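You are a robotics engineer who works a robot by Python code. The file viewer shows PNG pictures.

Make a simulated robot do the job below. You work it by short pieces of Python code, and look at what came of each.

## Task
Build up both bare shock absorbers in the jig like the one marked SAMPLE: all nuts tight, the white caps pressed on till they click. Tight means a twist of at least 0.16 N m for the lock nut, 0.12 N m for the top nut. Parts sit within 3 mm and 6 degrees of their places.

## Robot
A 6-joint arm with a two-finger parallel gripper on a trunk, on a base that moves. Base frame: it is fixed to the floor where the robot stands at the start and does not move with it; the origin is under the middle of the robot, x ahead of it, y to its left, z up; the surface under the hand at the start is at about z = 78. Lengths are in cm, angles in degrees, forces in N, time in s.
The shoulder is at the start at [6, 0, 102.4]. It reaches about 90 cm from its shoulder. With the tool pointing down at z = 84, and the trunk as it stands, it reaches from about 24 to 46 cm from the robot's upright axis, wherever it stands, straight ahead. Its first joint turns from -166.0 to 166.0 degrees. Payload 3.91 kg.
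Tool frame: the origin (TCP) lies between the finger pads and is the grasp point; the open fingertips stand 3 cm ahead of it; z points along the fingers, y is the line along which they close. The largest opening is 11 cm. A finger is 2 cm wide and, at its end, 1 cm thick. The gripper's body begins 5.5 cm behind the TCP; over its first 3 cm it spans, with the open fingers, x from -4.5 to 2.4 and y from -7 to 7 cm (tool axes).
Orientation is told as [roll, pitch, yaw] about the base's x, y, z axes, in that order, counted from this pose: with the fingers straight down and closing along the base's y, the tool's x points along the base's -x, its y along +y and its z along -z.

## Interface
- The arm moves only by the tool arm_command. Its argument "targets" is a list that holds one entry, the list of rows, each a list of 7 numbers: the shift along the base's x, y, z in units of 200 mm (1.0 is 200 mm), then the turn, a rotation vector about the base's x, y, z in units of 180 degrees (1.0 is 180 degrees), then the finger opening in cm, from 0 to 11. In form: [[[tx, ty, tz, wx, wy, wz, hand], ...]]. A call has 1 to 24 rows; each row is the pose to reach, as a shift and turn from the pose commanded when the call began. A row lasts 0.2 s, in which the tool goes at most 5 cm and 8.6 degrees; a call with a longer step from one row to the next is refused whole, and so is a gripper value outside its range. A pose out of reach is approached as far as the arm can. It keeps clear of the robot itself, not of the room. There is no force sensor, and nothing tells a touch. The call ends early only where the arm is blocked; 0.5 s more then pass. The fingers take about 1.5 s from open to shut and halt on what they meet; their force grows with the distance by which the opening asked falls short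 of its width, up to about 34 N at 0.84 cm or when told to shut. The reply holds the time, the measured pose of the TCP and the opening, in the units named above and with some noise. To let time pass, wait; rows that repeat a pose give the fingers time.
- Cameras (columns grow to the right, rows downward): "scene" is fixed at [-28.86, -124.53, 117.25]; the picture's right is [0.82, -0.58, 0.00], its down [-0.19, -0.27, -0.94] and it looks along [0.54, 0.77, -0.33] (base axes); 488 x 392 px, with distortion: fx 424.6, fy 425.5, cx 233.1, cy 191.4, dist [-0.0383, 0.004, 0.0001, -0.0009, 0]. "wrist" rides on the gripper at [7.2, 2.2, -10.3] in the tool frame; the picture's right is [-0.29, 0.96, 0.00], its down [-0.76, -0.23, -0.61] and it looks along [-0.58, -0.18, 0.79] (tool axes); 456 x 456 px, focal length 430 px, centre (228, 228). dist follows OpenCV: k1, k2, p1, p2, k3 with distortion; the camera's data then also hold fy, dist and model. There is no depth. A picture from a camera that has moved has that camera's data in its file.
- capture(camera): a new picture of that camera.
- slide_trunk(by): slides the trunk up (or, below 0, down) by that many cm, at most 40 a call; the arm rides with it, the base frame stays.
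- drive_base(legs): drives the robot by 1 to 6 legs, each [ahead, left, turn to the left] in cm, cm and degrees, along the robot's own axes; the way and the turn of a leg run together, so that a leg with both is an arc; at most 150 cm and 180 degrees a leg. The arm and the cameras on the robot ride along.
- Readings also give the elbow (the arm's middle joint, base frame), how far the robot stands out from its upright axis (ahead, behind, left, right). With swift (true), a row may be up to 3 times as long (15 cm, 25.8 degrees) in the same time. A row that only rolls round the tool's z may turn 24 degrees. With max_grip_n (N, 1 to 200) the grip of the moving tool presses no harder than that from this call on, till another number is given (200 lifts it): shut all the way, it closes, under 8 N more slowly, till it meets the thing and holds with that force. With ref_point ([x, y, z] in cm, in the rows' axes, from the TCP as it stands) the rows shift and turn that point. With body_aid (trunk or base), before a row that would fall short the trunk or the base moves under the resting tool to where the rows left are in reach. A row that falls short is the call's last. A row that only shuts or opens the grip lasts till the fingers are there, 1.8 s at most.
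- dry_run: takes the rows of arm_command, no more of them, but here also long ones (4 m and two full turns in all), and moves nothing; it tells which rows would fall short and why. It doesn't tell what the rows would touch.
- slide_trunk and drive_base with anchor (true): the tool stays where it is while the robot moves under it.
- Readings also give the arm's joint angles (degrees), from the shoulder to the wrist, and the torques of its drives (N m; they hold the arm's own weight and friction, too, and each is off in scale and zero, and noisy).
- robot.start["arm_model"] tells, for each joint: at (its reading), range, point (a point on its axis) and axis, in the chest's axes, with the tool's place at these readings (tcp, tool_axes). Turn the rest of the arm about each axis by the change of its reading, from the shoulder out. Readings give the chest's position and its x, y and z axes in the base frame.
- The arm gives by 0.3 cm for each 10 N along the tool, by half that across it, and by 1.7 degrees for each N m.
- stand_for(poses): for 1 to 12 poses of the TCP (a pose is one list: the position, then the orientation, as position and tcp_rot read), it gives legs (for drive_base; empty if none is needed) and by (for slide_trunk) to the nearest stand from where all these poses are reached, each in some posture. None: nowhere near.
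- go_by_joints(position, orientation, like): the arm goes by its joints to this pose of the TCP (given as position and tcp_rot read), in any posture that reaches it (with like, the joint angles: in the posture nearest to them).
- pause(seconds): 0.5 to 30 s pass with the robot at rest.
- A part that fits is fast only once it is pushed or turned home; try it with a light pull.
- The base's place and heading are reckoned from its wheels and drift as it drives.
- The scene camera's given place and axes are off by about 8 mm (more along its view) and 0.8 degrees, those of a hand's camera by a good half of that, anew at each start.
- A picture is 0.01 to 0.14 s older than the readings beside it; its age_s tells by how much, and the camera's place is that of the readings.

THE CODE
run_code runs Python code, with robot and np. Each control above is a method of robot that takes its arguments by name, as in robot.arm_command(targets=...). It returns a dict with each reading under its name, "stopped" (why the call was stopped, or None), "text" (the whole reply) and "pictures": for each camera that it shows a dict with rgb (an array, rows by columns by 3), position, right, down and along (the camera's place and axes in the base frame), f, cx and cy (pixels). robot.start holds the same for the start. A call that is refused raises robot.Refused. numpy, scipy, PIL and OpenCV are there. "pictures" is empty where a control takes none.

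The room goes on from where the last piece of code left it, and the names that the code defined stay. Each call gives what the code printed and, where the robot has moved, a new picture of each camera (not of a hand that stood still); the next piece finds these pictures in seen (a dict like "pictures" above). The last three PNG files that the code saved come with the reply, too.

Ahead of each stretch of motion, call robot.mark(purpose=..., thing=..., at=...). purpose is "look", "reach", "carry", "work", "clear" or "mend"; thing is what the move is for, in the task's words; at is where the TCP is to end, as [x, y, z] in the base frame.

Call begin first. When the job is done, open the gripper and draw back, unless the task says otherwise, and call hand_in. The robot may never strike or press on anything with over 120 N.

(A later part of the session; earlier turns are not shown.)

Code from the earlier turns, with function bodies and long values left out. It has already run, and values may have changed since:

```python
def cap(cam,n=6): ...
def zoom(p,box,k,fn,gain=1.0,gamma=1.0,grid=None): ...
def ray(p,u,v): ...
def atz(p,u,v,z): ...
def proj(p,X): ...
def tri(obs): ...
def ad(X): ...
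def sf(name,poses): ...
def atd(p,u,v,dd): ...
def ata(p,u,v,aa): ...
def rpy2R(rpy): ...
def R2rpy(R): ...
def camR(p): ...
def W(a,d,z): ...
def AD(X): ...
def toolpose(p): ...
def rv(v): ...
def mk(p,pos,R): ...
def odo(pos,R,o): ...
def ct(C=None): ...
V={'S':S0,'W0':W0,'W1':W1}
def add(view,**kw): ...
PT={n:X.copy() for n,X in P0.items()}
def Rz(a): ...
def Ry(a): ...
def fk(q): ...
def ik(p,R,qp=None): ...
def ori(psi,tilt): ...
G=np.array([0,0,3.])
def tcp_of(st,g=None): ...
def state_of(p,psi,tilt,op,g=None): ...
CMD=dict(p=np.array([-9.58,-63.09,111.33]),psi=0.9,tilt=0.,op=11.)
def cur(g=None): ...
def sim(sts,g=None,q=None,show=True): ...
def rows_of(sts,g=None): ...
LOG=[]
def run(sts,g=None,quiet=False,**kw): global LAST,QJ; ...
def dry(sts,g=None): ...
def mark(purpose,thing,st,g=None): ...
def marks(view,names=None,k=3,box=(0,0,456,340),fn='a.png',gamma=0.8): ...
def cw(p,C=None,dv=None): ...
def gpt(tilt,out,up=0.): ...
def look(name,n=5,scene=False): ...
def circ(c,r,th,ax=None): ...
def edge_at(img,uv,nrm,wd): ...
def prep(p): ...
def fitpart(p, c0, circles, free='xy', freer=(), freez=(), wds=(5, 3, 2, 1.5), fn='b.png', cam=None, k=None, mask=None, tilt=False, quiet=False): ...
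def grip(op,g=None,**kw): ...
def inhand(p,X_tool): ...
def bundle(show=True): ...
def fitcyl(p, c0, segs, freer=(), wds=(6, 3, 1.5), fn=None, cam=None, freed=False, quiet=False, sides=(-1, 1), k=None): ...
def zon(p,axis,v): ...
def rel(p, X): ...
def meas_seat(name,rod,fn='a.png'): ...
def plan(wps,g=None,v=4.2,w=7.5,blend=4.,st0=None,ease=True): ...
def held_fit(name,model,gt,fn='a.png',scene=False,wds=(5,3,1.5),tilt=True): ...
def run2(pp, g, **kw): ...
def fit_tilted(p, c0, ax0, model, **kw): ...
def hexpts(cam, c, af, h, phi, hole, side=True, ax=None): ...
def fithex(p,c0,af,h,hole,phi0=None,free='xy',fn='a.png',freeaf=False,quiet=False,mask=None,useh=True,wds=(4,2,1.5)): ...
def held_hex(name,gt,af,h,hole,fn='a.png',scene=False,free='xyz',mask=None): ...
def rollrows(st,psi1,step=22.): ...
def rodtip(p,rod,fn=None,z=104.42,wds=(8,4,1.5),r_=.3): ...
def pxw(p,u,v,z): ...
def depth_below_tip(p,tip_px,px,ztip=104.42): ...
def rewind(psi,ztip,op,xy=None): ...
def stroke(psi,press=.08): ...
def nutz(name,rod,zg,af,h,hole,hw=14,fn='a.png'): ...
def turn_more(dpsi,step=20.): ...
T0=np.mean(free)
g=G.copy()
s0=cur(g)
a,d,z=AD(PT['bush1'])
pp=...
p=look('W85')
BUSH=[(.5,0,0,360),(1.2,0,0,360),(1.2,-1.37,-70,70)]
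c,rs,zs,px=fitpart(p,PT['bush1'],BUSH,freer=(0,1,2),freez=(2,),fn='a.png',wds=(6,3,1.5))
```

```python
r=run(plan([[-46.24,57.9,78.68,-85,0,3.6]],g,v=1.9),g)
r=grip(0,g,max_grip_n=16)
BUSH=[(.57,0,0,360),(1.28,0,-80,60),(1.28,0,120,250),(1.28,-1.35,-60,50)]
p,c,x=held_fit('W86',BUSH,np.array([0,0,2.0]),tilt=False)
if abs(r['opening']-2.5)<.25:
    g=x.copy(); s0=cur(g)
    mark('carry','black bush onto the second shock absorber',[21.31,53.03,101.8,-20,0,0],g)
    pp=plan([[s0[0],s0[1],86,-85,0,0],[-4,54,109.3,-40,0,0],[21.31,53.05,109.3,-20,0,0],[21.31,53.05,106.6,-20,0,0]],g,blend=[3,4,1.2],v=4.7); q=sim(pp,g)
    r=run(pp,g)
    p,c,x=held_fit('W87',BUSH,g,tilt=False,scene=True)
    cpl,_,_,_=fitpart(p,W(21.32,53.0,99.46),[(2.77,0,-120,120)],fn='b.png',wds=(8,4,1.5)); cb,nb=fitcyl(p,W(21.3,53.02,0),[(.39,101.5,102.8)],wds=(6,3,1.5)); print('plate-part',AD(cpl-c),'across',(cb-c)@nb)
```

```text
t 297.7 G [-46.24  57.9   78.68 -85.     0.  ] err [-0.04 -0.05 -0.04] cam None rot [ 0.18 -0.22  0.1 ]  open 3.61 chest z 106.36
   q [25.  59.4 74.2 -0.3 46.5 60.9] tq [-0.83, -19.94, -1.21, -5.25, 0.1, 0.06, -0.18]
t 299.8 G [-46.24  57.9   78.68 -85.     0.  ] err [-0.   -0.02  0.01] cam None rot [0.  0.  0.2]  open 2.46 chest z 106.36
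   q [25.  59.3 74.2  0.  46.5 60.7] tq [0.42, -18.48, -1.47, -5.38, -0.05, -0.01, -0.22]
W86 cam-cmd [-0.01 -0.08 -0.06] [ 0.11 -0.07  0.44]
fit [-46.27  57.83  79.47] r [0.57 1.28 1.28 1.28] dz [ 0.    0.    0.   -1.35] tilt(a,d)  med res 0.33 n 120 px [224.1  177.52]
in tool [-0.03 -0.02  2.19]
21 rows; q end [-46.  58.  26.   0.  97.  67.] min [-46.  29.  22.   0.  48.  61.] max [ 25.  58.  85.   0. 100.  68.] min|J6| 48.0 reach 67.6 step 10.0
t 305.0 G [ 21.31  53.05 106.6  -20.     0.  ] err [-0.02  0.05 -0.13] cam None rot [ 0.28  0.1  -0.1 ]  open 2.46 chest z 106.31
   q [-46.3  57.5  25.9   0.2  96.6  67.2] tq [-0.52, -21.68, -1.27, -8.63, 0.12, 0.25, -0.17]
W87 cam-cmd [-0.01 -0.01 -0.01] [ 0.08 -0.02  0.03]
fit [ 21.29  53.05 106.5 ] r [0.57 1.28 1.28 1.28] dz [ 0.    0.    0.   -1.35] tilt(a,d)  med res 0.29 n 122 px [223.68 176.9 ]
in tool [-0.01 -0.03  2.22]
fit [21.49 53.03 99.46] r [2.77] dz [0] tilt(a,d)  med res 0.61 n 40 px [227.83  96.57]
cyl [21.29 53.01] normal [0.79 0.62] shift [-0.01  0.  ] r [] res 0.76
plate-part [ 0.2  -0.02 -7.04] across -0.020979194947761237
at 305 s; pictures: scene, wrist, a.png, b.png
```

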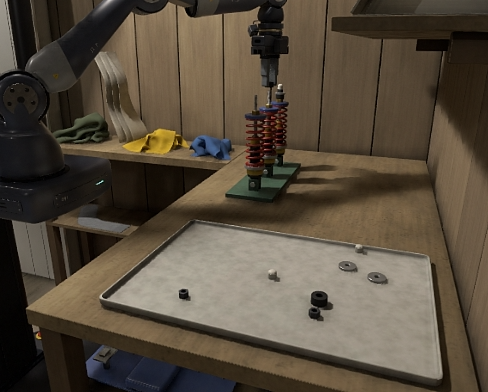

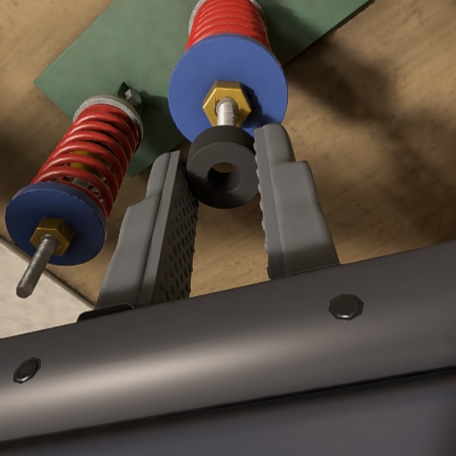

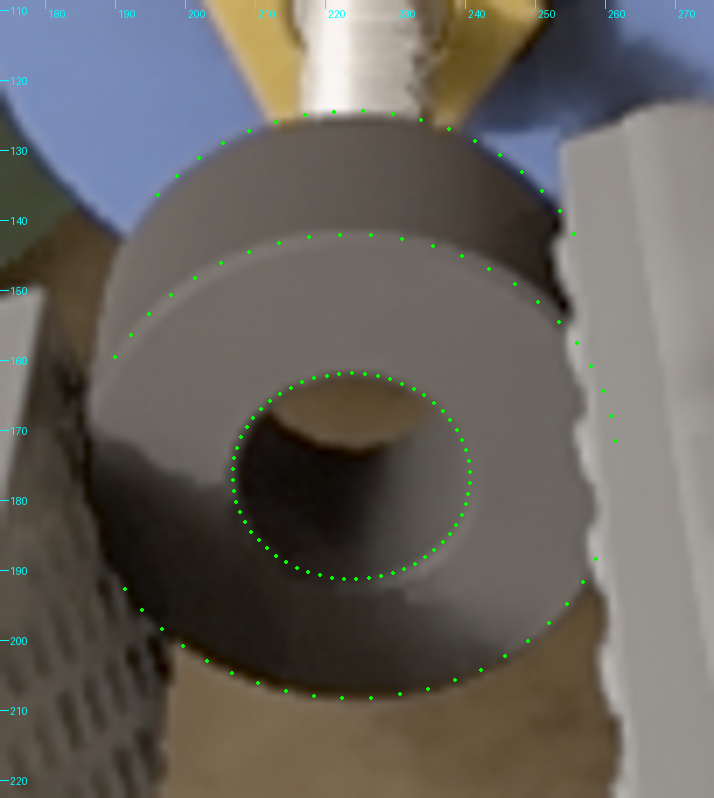

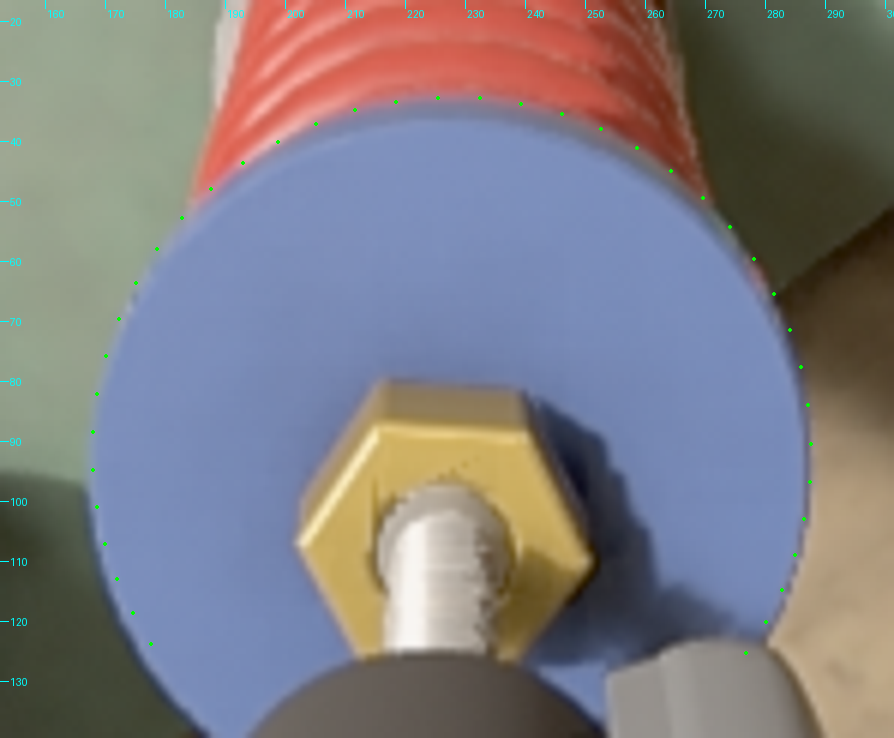

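```python
cn,phi=fithex(p,atz(cw(p),226.8,108.7,100.43),1.9,.97,0,phi0=-11,fn=None,mask=lambda uv:uv[:,1]<122)
t_,R_=p['tool']; gb=np.array([.04,-.01,2.1]); dlt=AD(cn-t_-R_@gb); print(dlt)
xy=np.array([21.31,53.05])+np.clip(dlt[:2],-.15,.15)*.8
r=run([[*xy,z_,-20,0,0] for z_ in (106.25,105.7,105.1,104.4)],g)
BUSH2=[(1.28,0,-80,60),(1.28,0,120,160),(1.28,0,200,250),(1.28,-1.35,-60,50)]
p,c,x=held_fit('W88',BUSH2,g,tilt=False)
if np.linalg.norm(x-g)<.25 and LOG[-1]['e'][2]<.2:
    r=run(plan([[*xy,101.75,-20,0,0]],g,v=1.1),g)
    p,c,x=held_fit('W89',BUSH2,g,tilt=False,scene=True); zoom(V['SW89'],(240,80,295,135),16,'c.png',gamma=.7,grid=5)
```

```text
hex [ 21.32  53.15 100.43] phi -11.2 af 1.9 score 9.8
[-0.01  0.14 -6.19]
t 306.2 G [ 21.3   53.16 104.4  -20.     0.  ] err [-0.16  0.07 -0.04] cam None rot [ 0.28  0.1  -0.1 ]  open 2.46 chest z 106.3
   q [-46.1  57.9  28.9   0.2  93.2  67. ] tq [-1.06, -22.0, -1.2, -8.76, 0.01, 0.09, -0.1]
W88 cam-cmd [-0.04 -0.   -0.1 ] [0.25 0.03 0.03]
fit [ 21.22  53.14 104.36] r [1.28 1.28 1.28 1.28] dz [ 0.    0.    0.   -1.35] tilt(a,d)  med res 0.4 n 57 px [223.67 176.84]
in tool [ 0.02 -0.02  2.16]
t 307.4 G [ 21.3   53.16 101.75 -20.     0.  ] err [-0.03 -0.01 -0.04] cam None rot [0.38 0.14 0.  ]  open 2.46 chest z 106.31
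   q [-46.2  58.4  32.4   0.3  89.3  67. ] tq [0.08, -21.1, -1.42, -7.39, -0.09, 0.01, -0.17]
W89 cam-cmd [ 0.06 -0.05 -0.02] [0.23 0.03 0.05]
fit [ 21.36  53.06 101.81] r [1.28 1.28 1.28 1.28] dz [ 0.    0.    0.   -1.35] tilt(a,d)  med res 0.37 n 57 px [223.91 176.94]
in tool [ 0.05 -0.    2.1 ]
at 307 s; pictures: scene, wrist, a.png, c.png
```

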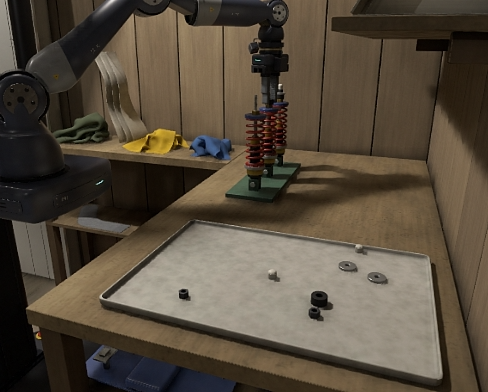

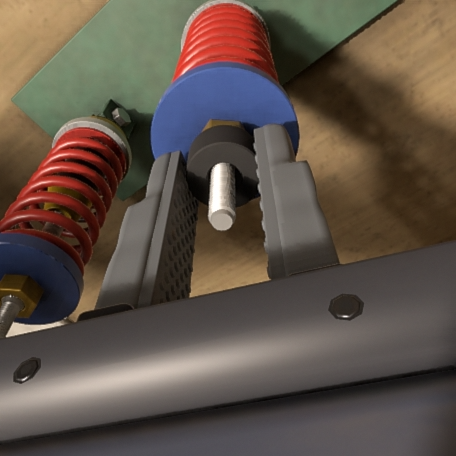

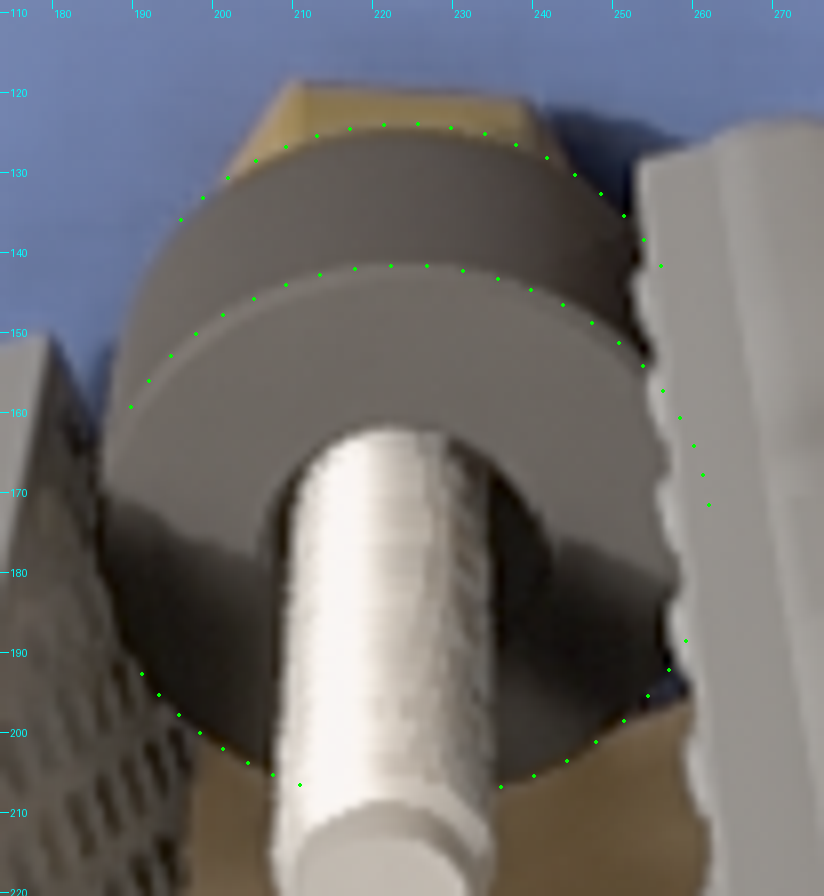

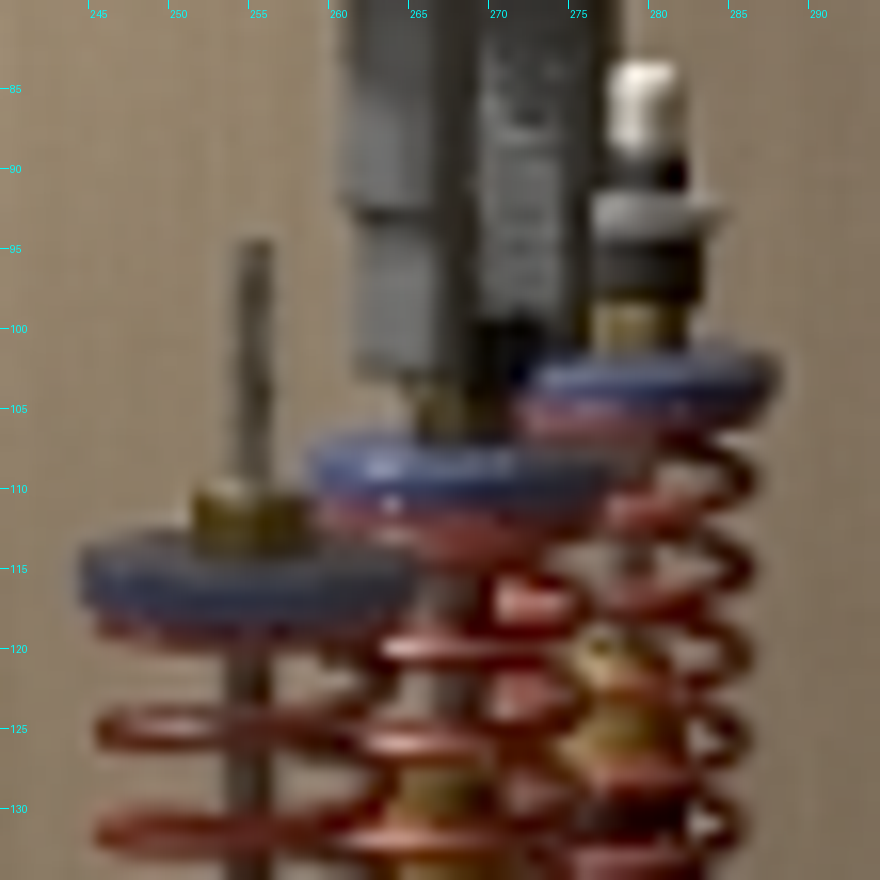

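```python
mark('clear','black bush',[21.3,53.1,107,-20,0,3.6])
grip(3.8,g,quiet=True)
g=gpt(8,.9); s0=cur(g); a,d,z=AD(PT['bush2']); print(a,d)
mark('reach','black bush for the first shock absorber',[a,d,78.6,-58,8,3.5],g)
pp=plan([[s0[0],s0[1],107.5,-20,0,3.8],[-3,55,107,-35,2,3.6],[a+2,d-2.5,87.5,-58,8,3.5],[a,d,81.6,-58,8,3.5]],g,blend=[1.2,6,3],v=4.7); q=sim(pp,g); print(pp[:4,:4])
sim(plan([[a,d,78.6,-58,8,3.5]],g,st0=pp[-1]),g,q)
r=run(pp,g)
p=look('W90')
BUSHT=[(.57,0,0,360),(1.28,0,0,360),(1.28,-1.33,-70,70)]
c,rs,zs,px=fitpart(p,[*PT['bush2'][:2],79.63],BUSHT,fn='a.png',wds=(6,3,1.5)); print(rel(p,c))
ctn2,phi2=fithex(p,PT['tn2'],1.45,1.0,.43,fn='b.png')
```

```text
-37.004207980362246 79.14889583098619
21 rows; q end [ 9. 81. 21. -6. 73. 52.] min [-46.  33.  21.  -7.  68.  52.] max [ 9. 81. 68. -0. 98. 67.] min|J6| 68.0 reach 67.9 step 11.0
[[ 21.37  53.04 102.59 -20.  ]
 [ 21.37  53.04 106.14 -20.  ]
 [ 17.83  53.33 107.43 -22.18]
 [ 13.4   53.68 107.34 -24.91]]
1 rows; q end [ 9. 84. 20. -6. 71. 52.] min [ 9. 84. 20. -6. 71. 52.] max [ 9. 84. 20. -6. 71. 52.] min|J6| 71.0 reach 68.0 step 3.0
t 313.3 G [-37.    79.15  81.6  -58.     8.  ] err [ 0.18  0.33 -0.09] cam None rot [0.19 0.12 0.09]  open 3.6 chest z 106.33
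   q [ 8.6 81.9 19.4 -6.2 73.7 51.7] tq [-0.63, -24.87, -1.36, -8.12, -0.06, 0.15, -0.1]
W90 cam-cmd [ 0.26  0.19 -0.06] [0.04 0.15 0.17]
fit [-37.06  79.09  79.63] r [0.57 1.28 1.28] dz [ 0.    0.   -1.33] tilt(a,d)  med res 0.35 n 143 px [212.16 135.46]
[-37.29  78.84  79.71]
hex [-40.73  79.05  79.28] phi 5.8 af 1.45 score 9.4
at 313 s; pictures: scene, wrist, a.png, b.png
```

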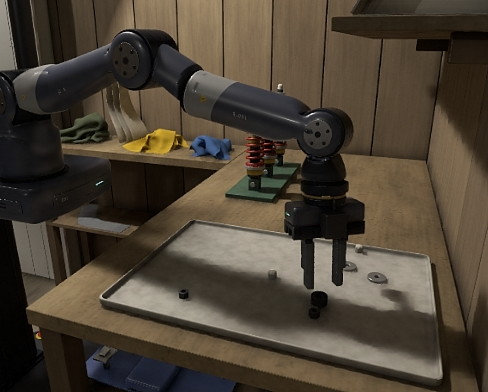

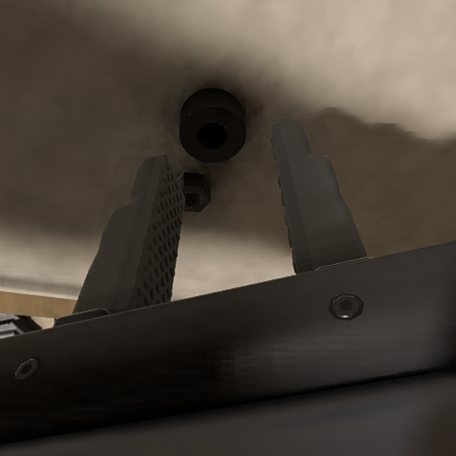

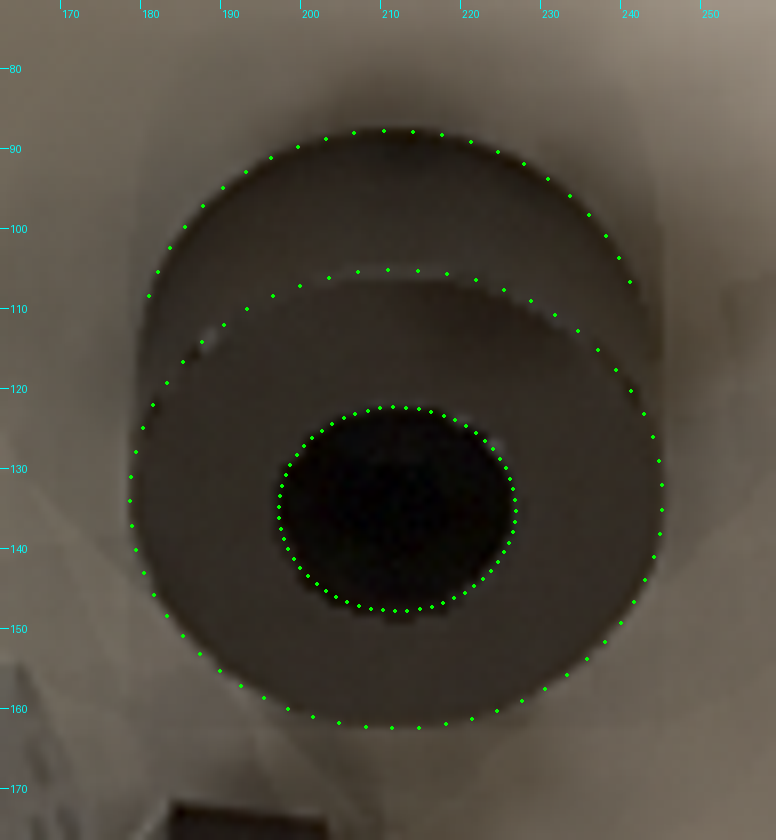

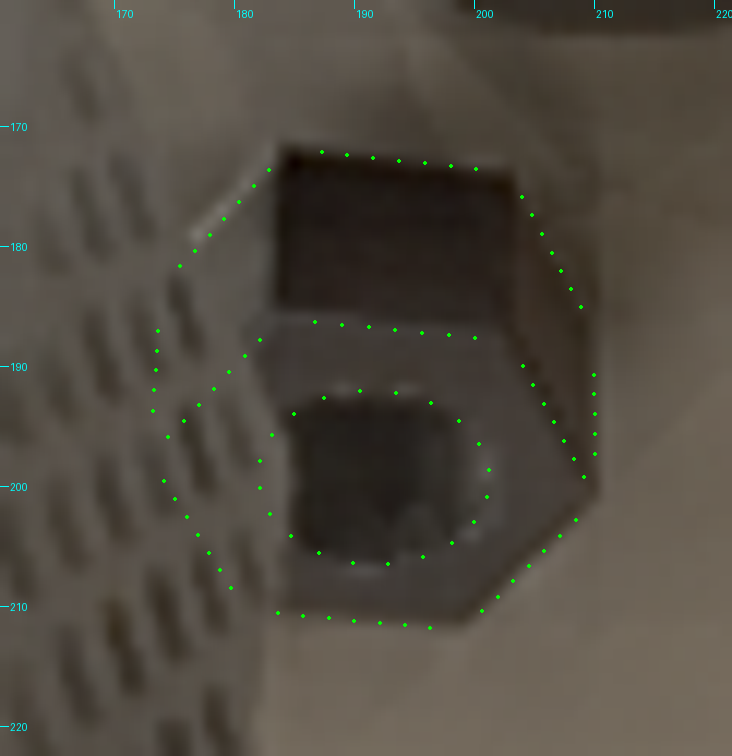

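```python
r=run(plan([[-37.18,78.97,78.65,-58,8,3.5]],g,v=1.9),g)
r=grip(0,g,max_grip_n=16)
p,c,x=held_fit('W91',BUSH,gpt(8,.9,1.0),tilt=False)
if abs(r['opening']-2.46)<.2:
    g=x.copy(); s0=cur(g)
    mark('carry','black bush onto the first shock absorber',[8.84,53.25,101.8,-10,8,0],g)
    pp=plan([[s0[0]+.4,s0[1]-1.2,86,-58,8,0],[-5,55,109.3,-20,8,0],[8.83,53.26,109.3,-10,8,0],[8.83,53.26,106.6,-10,8,0]],g,blend=[3,4,1.2],v=4.7); q=sim(pp,g)
    r=run(pp,g)
    p,c,x=held_fit('W92',BUSH,g,tilt=False)
    cn,phi=fithex(p,W(8.83,53.26,100.43),1.9,.97,0,phi0=-12,fn='b.png',wds=(6,3,2,1.5),mask=lambda uv:uv[:,1]<115); t_,R_=p['tool']; print('nut-part',AD(cn-c),AD(cn-t_-R_@g))
```

```text
t 314.6 G [-37.18  78.97  78.65 -58.     8.  ] err [ 0.16  0.05 -0.04] cam None rot [ 0.19  0.12 -0.01]  open 3.6 chest z 106.34
   q [ 9.  83.7 20.6 -6.3 70.7 51.7] tq [-1.07, -25.13, -1.44, -8.06, 0.02, 0.1, -0.15]
t 316.1 G [-37.18  78.97  78.65 -58.     8.  ] err [ 0.14  0.06 -0.01] cam None rot [ 0.08 -0.05  0.09]  open 2.44 chest z 106.33
   q [ 8.9 83.7 20.5 -6.5 70.7 51.8] tq [-0.4, -23.32, -1.37, -7.54, -0.04, 0.1, -0.16]
W91 cam-cmd [ 0.1   0.06 -0.06] [0.15 0.   0.23]
fit [-37.03  78.99  79.41] r [0.57 1.28 1.28 1.28] dz [ 0.    0.    0.   -1.35] tilt(a,d)  med res 0.39 n 121 px [223.65 173.82]
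in tool [ 0.04 -0.02  2.33]
18 rows; q end [-40.  37.  61.  -6.  77.  52.] min [-40.  28.  23.  -6.  64.  47.] max [ 9. 81. 72. -6. 80. 52.] min|J6| 64.0 reach 67.4 step 10.0
t 320.5 G [  8.83  53.26 106.6  -10.     8.  ] err [ 0.1   0.06 -0.04] cam None rot [ 0.18  0.13 -0.19]  open 2.44 chest z 106.41
   q [-39.8  37.7  60.7  -6.2  76.6  52. ] tq [-0.6, -17.45, -1.41, -7.84, 0.09, -0.01, -0.18]
W92 cam-cmd [ 0.24 -0.   -0.21] [ 0.18  0.09 -0.04]
fit [  8.99  53.31 106.41] r [0.57 1.28 1.28 1.28] dz [ 0.    0.    0.   -1.35] tilt(a,d)  med res 0.38 n 122 px [223.63 173.45]
in tool [ 0.02 -0.02  2.39]
hex [  8.79  53.25 100.43] phi -12.4 af 1.9 score 11.9
nut-part [-0.2  -0.06 -5.98] [-0.21 -0.03 -6.05]
at 321 s; pictures: scene, wrist, a.png, b.png
```

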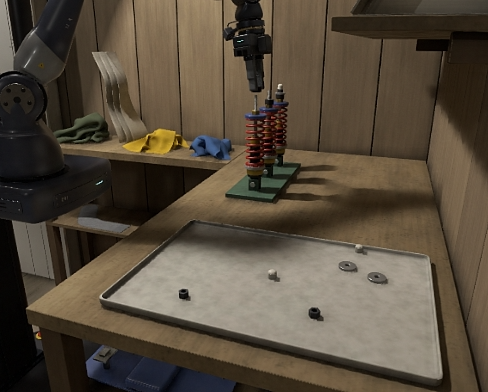

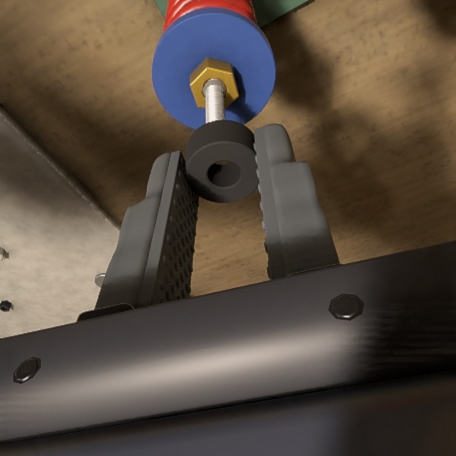

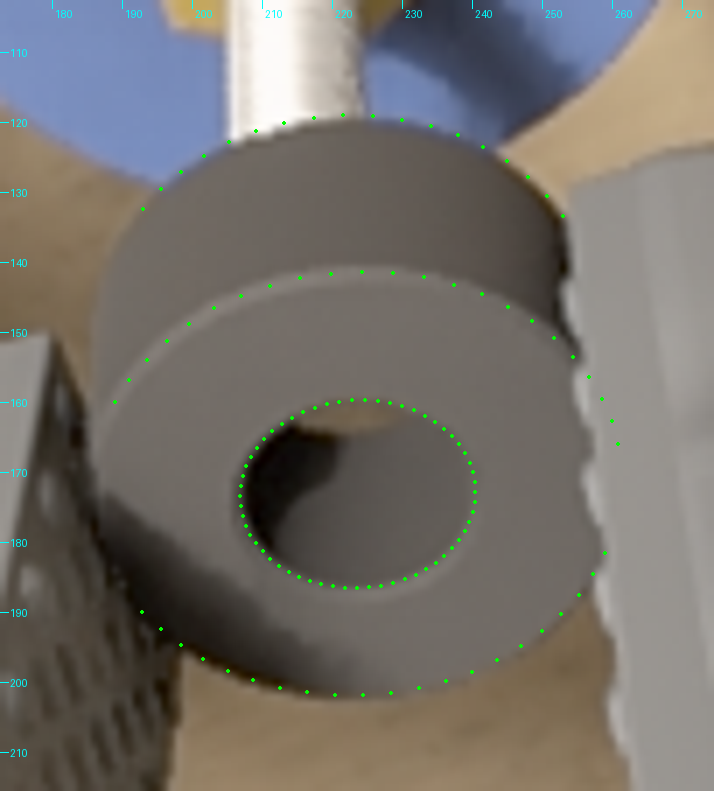

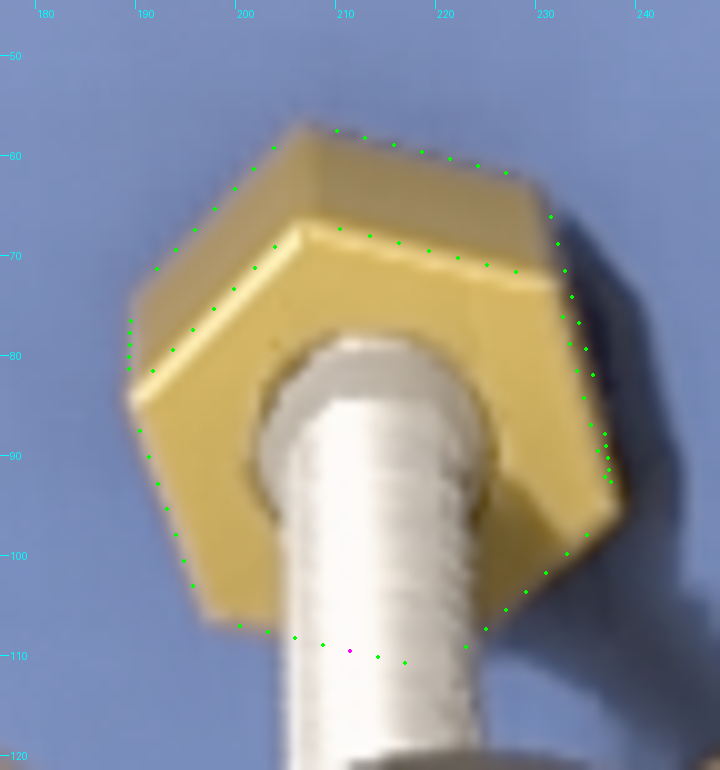

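```python
print(g, CMD)
import inspect
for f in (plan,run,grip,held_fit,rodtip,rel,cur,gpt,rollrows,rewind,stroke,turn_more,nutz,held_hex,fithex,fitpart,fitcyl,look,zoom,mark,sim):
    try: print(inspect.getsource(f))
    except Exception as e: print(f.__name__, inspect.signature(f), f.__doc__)
print(cur(g))
```

```text
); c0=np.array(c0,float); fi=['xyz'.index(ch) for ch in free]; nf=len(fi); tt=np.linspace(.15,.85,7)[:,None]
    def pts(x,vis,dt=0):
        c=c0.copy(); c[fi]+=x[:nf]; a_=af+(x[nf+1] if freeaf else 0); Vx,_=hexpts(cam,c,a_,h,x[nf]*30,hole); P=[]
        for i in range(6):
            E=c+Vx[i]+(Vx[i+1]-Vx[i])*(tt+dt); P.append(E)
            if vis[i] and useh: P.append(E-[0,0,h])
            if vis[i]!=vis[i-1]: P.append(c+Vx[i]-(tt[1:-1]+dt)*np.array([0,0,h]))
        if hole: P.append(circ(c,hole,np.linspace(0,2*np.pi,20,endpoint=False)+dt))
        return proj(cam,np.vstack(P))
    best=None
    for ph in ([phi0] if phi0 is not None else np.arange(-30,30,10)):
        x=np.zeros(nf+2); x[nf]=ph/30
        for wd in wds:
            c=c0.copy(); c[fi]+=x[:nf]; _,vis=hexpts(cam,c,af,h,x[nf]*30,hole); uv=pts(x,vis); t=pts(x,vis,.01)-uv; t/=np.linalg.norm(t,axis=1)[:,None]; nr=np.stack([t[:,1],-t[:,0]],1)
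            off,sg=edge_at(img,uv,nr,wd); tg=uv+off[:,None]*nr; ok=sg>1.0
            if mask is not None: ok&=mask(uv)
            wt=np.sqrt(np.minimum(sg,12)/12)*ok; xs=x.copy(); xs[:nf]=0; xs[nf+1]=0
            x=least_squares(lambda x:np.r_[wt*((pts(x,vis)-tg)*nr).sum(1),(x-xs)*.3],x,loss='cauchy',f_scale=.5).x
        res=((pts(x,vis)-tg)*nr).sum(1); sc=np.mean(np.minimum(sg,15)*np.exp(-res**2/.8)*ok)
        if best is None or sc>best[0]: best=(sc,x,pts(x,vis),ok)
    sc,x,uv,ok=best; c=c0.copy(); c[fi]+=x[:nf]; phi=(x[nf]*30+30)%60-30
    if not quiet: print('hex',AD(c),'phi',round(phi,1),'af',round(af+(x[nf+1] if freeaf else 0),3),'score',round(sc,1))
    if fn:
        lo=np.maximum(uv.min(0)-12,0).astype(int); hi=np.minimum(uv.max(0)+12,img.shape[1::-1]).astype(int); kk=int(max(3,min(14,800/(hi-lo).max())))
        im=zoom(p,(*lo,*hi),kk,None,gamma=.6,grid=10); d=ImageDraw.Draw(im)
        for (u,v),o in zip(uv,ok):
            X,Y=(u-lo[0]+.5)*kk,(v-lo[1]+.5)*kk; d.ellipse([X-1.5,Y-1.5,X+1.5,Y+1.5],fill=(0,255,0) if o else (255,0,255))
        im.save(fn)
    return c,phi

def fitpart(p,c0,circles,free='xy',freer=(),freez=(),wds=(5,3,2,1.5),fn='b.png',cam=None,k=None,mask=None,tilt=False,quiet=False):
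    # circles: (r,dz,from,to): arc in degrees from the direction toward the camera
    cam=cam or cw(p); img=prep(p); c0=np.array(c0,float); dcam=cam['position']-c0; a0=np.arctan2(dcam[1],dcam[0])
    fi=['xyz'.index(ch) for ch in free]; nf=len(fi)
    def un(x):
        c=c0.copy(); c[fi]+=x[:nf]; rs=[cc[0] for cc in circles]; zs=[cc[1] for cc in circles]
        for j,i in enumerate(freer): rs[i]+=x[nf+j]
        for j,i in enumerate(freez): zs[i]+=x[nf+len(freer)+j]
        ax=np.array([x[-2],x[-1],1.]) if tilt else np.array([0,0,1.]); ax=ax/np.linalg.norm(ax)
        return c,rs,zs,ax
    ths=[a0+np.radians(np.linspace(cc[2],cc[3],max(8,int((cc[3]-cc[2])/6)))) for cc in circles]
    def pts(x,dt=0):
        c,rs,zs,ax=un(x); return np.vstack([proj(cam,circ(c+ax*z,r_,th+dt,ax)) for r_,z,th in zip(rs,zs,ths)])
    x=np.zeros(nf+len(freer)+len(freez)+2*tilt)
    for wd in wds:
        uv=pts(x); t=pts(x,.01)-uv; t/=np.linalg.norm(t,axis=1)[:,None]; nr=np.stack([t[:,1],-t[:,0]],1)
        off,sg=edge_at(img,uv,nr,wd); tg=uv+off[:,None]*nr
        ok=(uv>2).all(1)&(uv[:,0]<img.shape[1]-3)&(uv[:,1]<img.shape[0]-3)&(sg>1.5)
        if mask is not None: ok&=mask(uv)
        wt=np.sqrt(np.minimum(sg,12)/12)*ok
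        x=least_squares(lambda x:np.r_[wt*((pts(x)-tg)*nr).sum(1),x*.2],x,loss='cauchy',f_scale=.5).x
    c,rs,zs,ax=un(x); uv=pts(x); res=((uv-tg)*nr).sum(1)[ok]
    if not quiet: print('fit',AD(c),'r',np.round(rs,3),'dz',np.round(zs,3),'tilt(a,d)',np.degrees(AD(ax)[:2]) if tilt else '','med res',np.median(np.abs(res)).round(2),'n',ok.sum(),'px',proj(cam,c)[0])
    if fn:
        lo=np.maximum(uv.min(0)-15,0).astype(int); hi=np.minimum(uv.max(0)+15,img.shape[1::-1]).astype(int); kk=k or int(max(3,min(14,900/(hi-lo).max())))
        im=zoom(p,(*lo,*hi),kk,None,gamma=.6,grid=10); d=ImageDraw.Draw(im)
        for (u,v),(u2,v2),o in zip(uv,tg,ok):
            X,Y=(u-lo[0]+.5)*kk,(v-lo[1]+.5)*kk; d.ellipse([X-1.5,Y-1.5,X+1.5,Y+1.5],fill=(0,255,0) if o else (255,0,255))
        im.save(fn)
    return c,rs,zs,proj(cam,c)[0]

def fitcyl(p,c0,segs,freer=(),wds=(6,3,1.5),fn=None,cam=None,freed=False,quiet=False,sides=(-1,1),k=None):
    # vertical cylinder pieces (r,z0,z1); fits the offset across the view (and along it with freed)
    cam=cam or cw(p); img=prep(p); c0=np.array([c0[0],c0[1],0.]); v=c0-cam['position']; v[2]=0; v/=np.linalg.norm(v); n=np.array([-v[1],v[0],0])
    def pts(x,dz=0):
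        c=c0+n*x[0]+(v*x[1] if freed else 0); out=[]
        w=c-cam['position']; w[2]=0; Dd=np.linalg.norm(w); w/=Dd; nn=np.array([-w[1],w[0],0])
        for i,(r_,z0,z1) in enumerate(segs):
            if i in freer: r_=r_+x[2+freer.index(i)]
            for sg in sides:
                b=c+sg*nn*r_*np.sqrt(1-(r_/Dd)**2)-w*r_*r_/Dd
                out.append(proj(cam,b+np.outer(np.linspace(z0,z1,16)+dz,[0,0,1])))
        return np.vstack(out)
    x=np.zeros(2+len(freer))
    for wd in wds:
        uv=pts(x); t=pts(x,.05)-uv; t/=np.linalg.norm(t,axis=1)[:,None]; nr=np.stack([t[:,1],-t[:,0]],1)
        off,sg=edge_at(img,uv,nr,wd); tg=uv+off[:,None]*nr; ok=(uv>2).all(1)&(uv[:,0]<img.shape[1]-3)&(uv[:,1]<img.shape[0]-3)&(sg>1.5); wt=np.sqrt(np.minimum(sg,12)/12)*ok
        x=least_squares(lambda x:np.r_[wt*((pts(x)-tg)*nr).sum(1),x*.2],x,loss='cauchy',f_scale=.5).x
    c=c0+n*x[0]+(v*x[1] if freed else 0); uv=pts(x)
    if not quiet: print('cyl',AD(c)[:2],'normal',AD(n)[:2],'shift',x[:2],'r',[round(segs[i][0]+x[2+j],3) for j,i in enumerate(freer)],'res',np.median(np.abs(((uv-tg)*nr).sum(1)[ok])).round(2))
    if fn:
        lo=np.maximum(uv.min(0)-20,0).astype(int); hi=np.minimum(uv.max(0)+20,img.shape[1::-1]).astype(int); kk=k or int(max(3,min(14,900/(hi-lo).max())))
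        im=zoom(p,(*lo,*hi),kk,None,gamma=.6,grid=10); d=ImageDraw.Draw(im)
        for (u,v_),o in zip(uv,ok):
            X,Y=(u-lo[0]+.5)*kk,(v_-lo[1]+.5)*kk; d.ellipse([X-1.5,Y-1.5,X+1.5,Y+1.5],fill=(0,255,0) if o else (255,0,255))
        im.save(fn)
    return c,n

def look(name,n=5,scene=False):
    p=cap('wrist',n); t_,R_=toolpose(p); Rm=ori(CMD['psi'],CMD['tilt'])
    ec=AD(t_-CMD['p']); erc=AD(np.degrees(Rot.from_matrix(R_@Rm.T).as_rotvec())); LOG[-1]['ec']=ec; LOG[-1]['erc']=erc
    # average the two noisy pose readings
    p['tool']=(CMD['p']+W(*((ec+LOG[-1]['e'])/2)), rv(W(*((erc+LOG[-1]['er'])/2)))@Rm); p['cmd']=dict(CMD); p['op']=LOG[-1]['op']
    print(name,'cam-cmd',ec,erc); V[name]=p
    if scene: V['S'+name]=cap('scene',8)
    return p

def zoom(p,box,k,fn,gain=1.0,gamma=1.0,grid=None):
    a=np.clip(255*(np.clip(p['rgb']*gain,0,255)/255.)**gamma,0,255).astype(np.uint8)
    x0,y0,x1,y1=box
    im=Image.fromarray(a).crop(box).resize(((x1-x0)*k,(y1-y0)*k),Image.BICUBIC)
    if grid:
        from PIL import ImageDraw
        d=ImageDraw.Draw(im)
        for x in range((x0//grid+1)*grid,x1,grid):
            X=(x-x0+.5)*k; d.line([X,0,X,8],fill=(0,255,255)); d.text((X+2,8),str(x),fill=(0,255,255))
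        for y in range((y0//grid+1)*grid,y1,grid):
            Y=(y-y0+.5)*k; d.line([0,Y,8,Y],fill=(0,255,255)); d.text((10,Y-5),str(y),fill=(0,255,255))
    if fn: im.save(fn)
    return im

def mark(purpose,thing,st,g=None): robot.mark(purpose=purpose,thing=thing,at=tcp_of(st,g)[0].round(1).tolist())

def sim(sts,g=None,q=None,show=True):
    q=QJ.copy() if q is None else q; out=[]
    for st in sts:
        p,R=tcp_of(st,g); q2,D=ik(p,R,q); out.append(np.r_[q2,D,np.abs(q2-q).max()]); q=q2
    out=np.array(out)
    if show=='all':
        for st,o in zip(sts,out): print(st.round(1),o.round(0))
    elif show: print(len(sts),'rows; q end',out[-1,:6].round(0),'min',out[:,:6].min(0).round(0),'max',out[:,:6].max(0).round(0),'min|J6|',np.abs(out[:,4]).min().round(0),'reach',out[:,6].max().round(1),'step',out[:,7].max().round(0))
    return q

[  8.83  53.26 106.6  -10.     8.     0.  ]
at 321 s; pictures: none, as the robot has not moved
```

```python
print(BUSH,BUSH2); print({k:AD(v) if len(v)==3 else v for k,v in PT.items()}); print(PT)
```

```text
[(0.57, 0, 0, 360), (1.28, 0, -80, 60), (1.28, 0, 120, 250), (1.28, -1.35, -60, 50)] [(1.28, 0, -80, 60), (1.28, 0, 120, 160), (1.28, 0, 200, 250), (1.28, -1.35, -60, 50)]
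{'springA': array([-31.64,  52.77,  90.6 ]), 'springB': array([-43.04,  86.09,  90.6 ]), 'ring1': array([-21.92,  58.7 ,  79.86]), 'ring2': array([-30.1 ,  64.74,  79.86]), 'blue1': array([-45.49,  51.47,  79.56]), 'blue2': array([-22.73,  72.35,  79.56]), 'cone1': array([-36.74,  61.01,  80.87]), 'cone2': array([-19.21,  93.54,  80.87]), 'seat1': array([-37.39,  71.84,  79.66]), 'seat2': array([-30.4 ,  80.79,  79.65]), 'bush1': array([-46.31,  57.91,  79.67]), 'bush2': array([-37.  ,  79.15,  79.67]), 'tn1': array([-42.93,  58.31,  79.28]), 'tn2': array([-40.69,  79.11,  79.28]), 'ln1': array([-46.64,  79.76,  79.28]), 'ln2': array([-37.  ,  86.62,  79.28]), 'w1': array([-24.04,  81.99,  78.79]), 'w2': array([-26.38,  87.25,  78.79]), 'cap1': array([-32.26,  70.09,  79.52]), 'cap2': array([-16.76,  83.31,  79.52]), 'bodyM': array([21.28, 53.33, 91.24]), 'boltM': array([19.55, 53.18, 81.22]), 'boltS': array([31.89, 53.15, 81.23]), 'jigc': array([39.64, 46.24, 77.46]), 'tipM': array([ 21.28,  53.33, 104.48]), 'tipN': array([  8.78,  53.35, 104.47]), 'bodyN': array([ 8.78, 53.36, 91.24])}
{'springA': array([  4.34, -61.37,  90.6 ]), 'springB': array([ 14.12, -95.2 ,  90.6 ]), 'ring1': array([ 15.71, -60.66,  79.86]), 'ring2': array([ 12.48, -70.3 ,  79.86]), 'blue1': array([ -7.74, -68.25,  79.56]), 'blue2': array([ 22.88, -72.3 ,  79.56]), 'cone1': array([  4.9 , -71.05,  80.87]), 'cone2': array([ 37.92, -87.64,  80.87]), 'seat1': array([ 10.58, -80.29,  79.66]), 'seat2': array([ 21.44, -83.61,  79.65]), 'bush1': array([ -4.72, -74.  ,  79.67]), 'bush2': array([ 15.09, -86.06,  79.67]), 'tn1': array([ -1.72, -72.39,  79.28]), 'tn2': array([ 12.05, -88.14,  79.28]), 'ln1': array([  7.55, -92.08,  79.28]), 'ln2': array([ 19.38, -92.18,  79.28]), 'w1': array([ 27.34, -80.95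,  78.79]), 'w2': array([ 28.44, -86.6 ,  78.79]), 'cap1': array([ 13.78, -75.92,  79.52]), 'cap2': array([ 34.06, -77.86,  79.52]), 'bodyM': array([ 48.02, -31.48,  91.24]), 'boltM': array([ 46.52, -32.35,  81.22]), 'boltS': array([ 56.61, -25.25,  81.23]), 'jigc': array([ 58.99, -15.14,  77.46]), 'tipM': array([ 48.02, -31.48, 104.48]), 'tipN': array([ 37.79, -38.67, 104.47]), 'bodyN': array([ 37.8 , -38.67,  91.24])}
at 321 s; pictures: none, as the robot has not moved
```

```python
pp=[[8.70,53.24,z,-10,8,0] for z in (106.3,105.9,105.4,104.9)]
r=run(pp,g)
p,c,x=held_fit('W93',BUSH2,g,tilt=False)
ct,xt=rodtip(p,W(8.83,53.24,0),'b.png')
zoom(p,(150,150,330,330),4,'c.png',gamma=.6)
```

```text
t 321.6 G [  8.7   53.24 104.9  -10.     8.  ] err [-0.1  0.2 -0.1] cam None rot [ 0.18  0.13 -0.19]  open 2.44 chest z 106.41
   q [-39.5  38.1  63.   -6.2  73.8  52. ] tq [-0.86, -17.08, -1.33, -8.03, 0.03, -0.02, -0.19]
W93 cam-cmd [-0.01  0.07 -0.14] [ 0.16  0.11 -0.07]
fit [  8.67  53.28 104.87] r [1.28 1.28 1.28 1.28] dz [ 0.    0.    0.   -1.35] tilt(a,d)  med res 0.33 n 57 px [223.19 173.42]
in tool [ 0.12 -0.01  2.23]
tip in tool [0.14 0.08 2.68] px [225.57 165.42] world off [ 0.11 -0.12]
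at 322 s; pictures: scene, wrist, a.png, b.png, c.png
```

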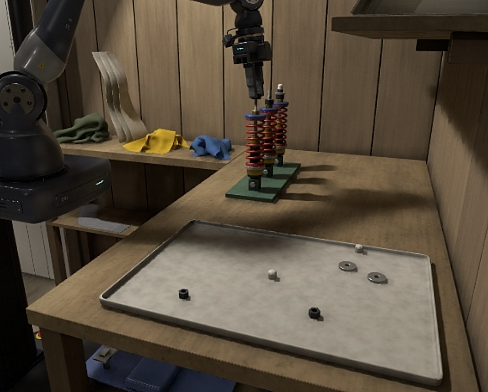

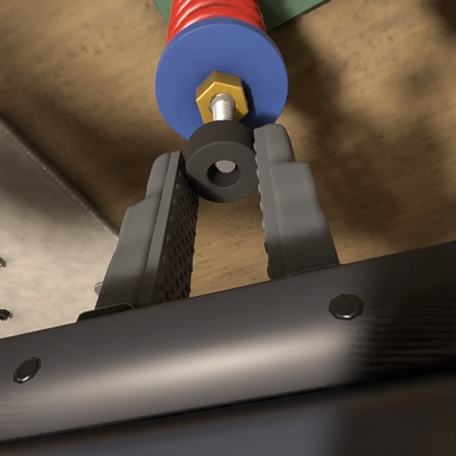

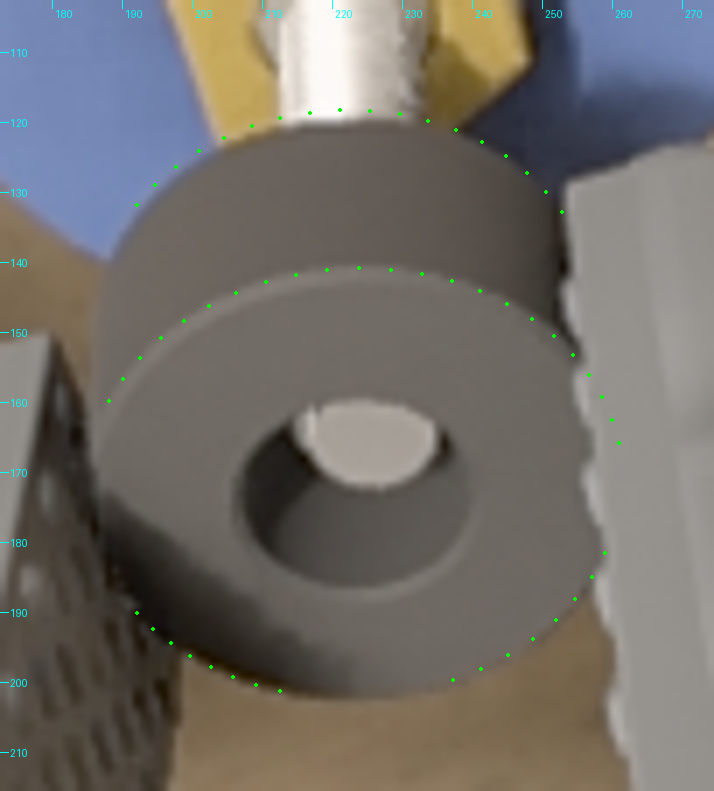

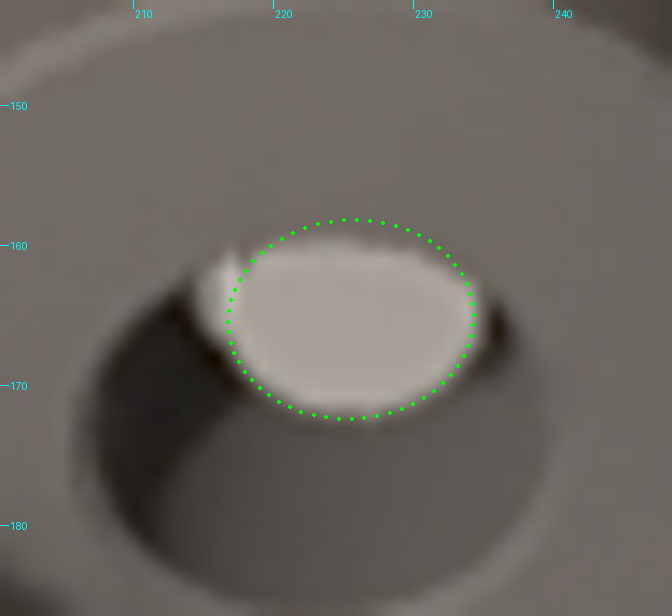

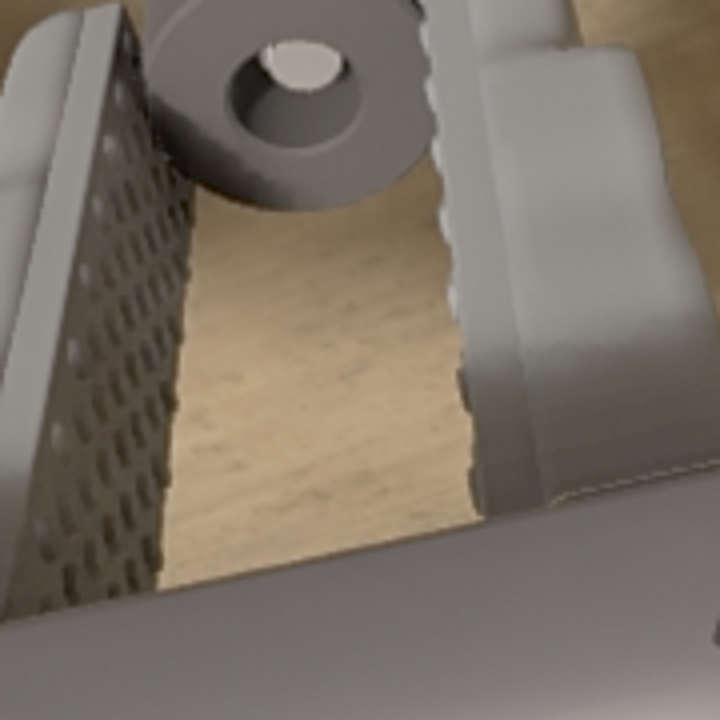

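```python
pp=[[8.77,53.22,z,-10,8,0] for z in (104.3,103.4,102.6,102.0,101.75)]
r=run(pp,g)
p,c,x=held_fit('W94',BUSH2,g,tilt=False)
ct,xt=rodtip(p,W(8.83,53.24,0),None)
```

```text
t 322.9 G [  8.77  53.22 101.75 -10.     8.  ] err [-0.04 -0.13  0.19] cam None rot [-0.19  0.47 -0.13]  open 2.44 chest z 106.42
   q [-39.6  39.2  66.4  -6.3  68.9  52.6] tq [0.52, -14.09, -1.4, -4.68, -0.11, 0.84, -0.18]
W94 cam-cmd [-0.14 -0.1   0.02] [-0.16  0.36 -0.09]
fit [  8.72  53.09 101.9 ] r [1.28 1.28 1.28 1.28] dz [ 0.    0.    0.   -1.35] tilt(a,d)  med res 0.58 n 57 px [223.83 173.82]
in tool [ 0.06 -0.    2.28]
tip in tool [-0.17  0.17 -0.23] px [231.33 222.65] world off [0.14 0.19]
at 323 s; pictures: scene, wrist, a.png
```

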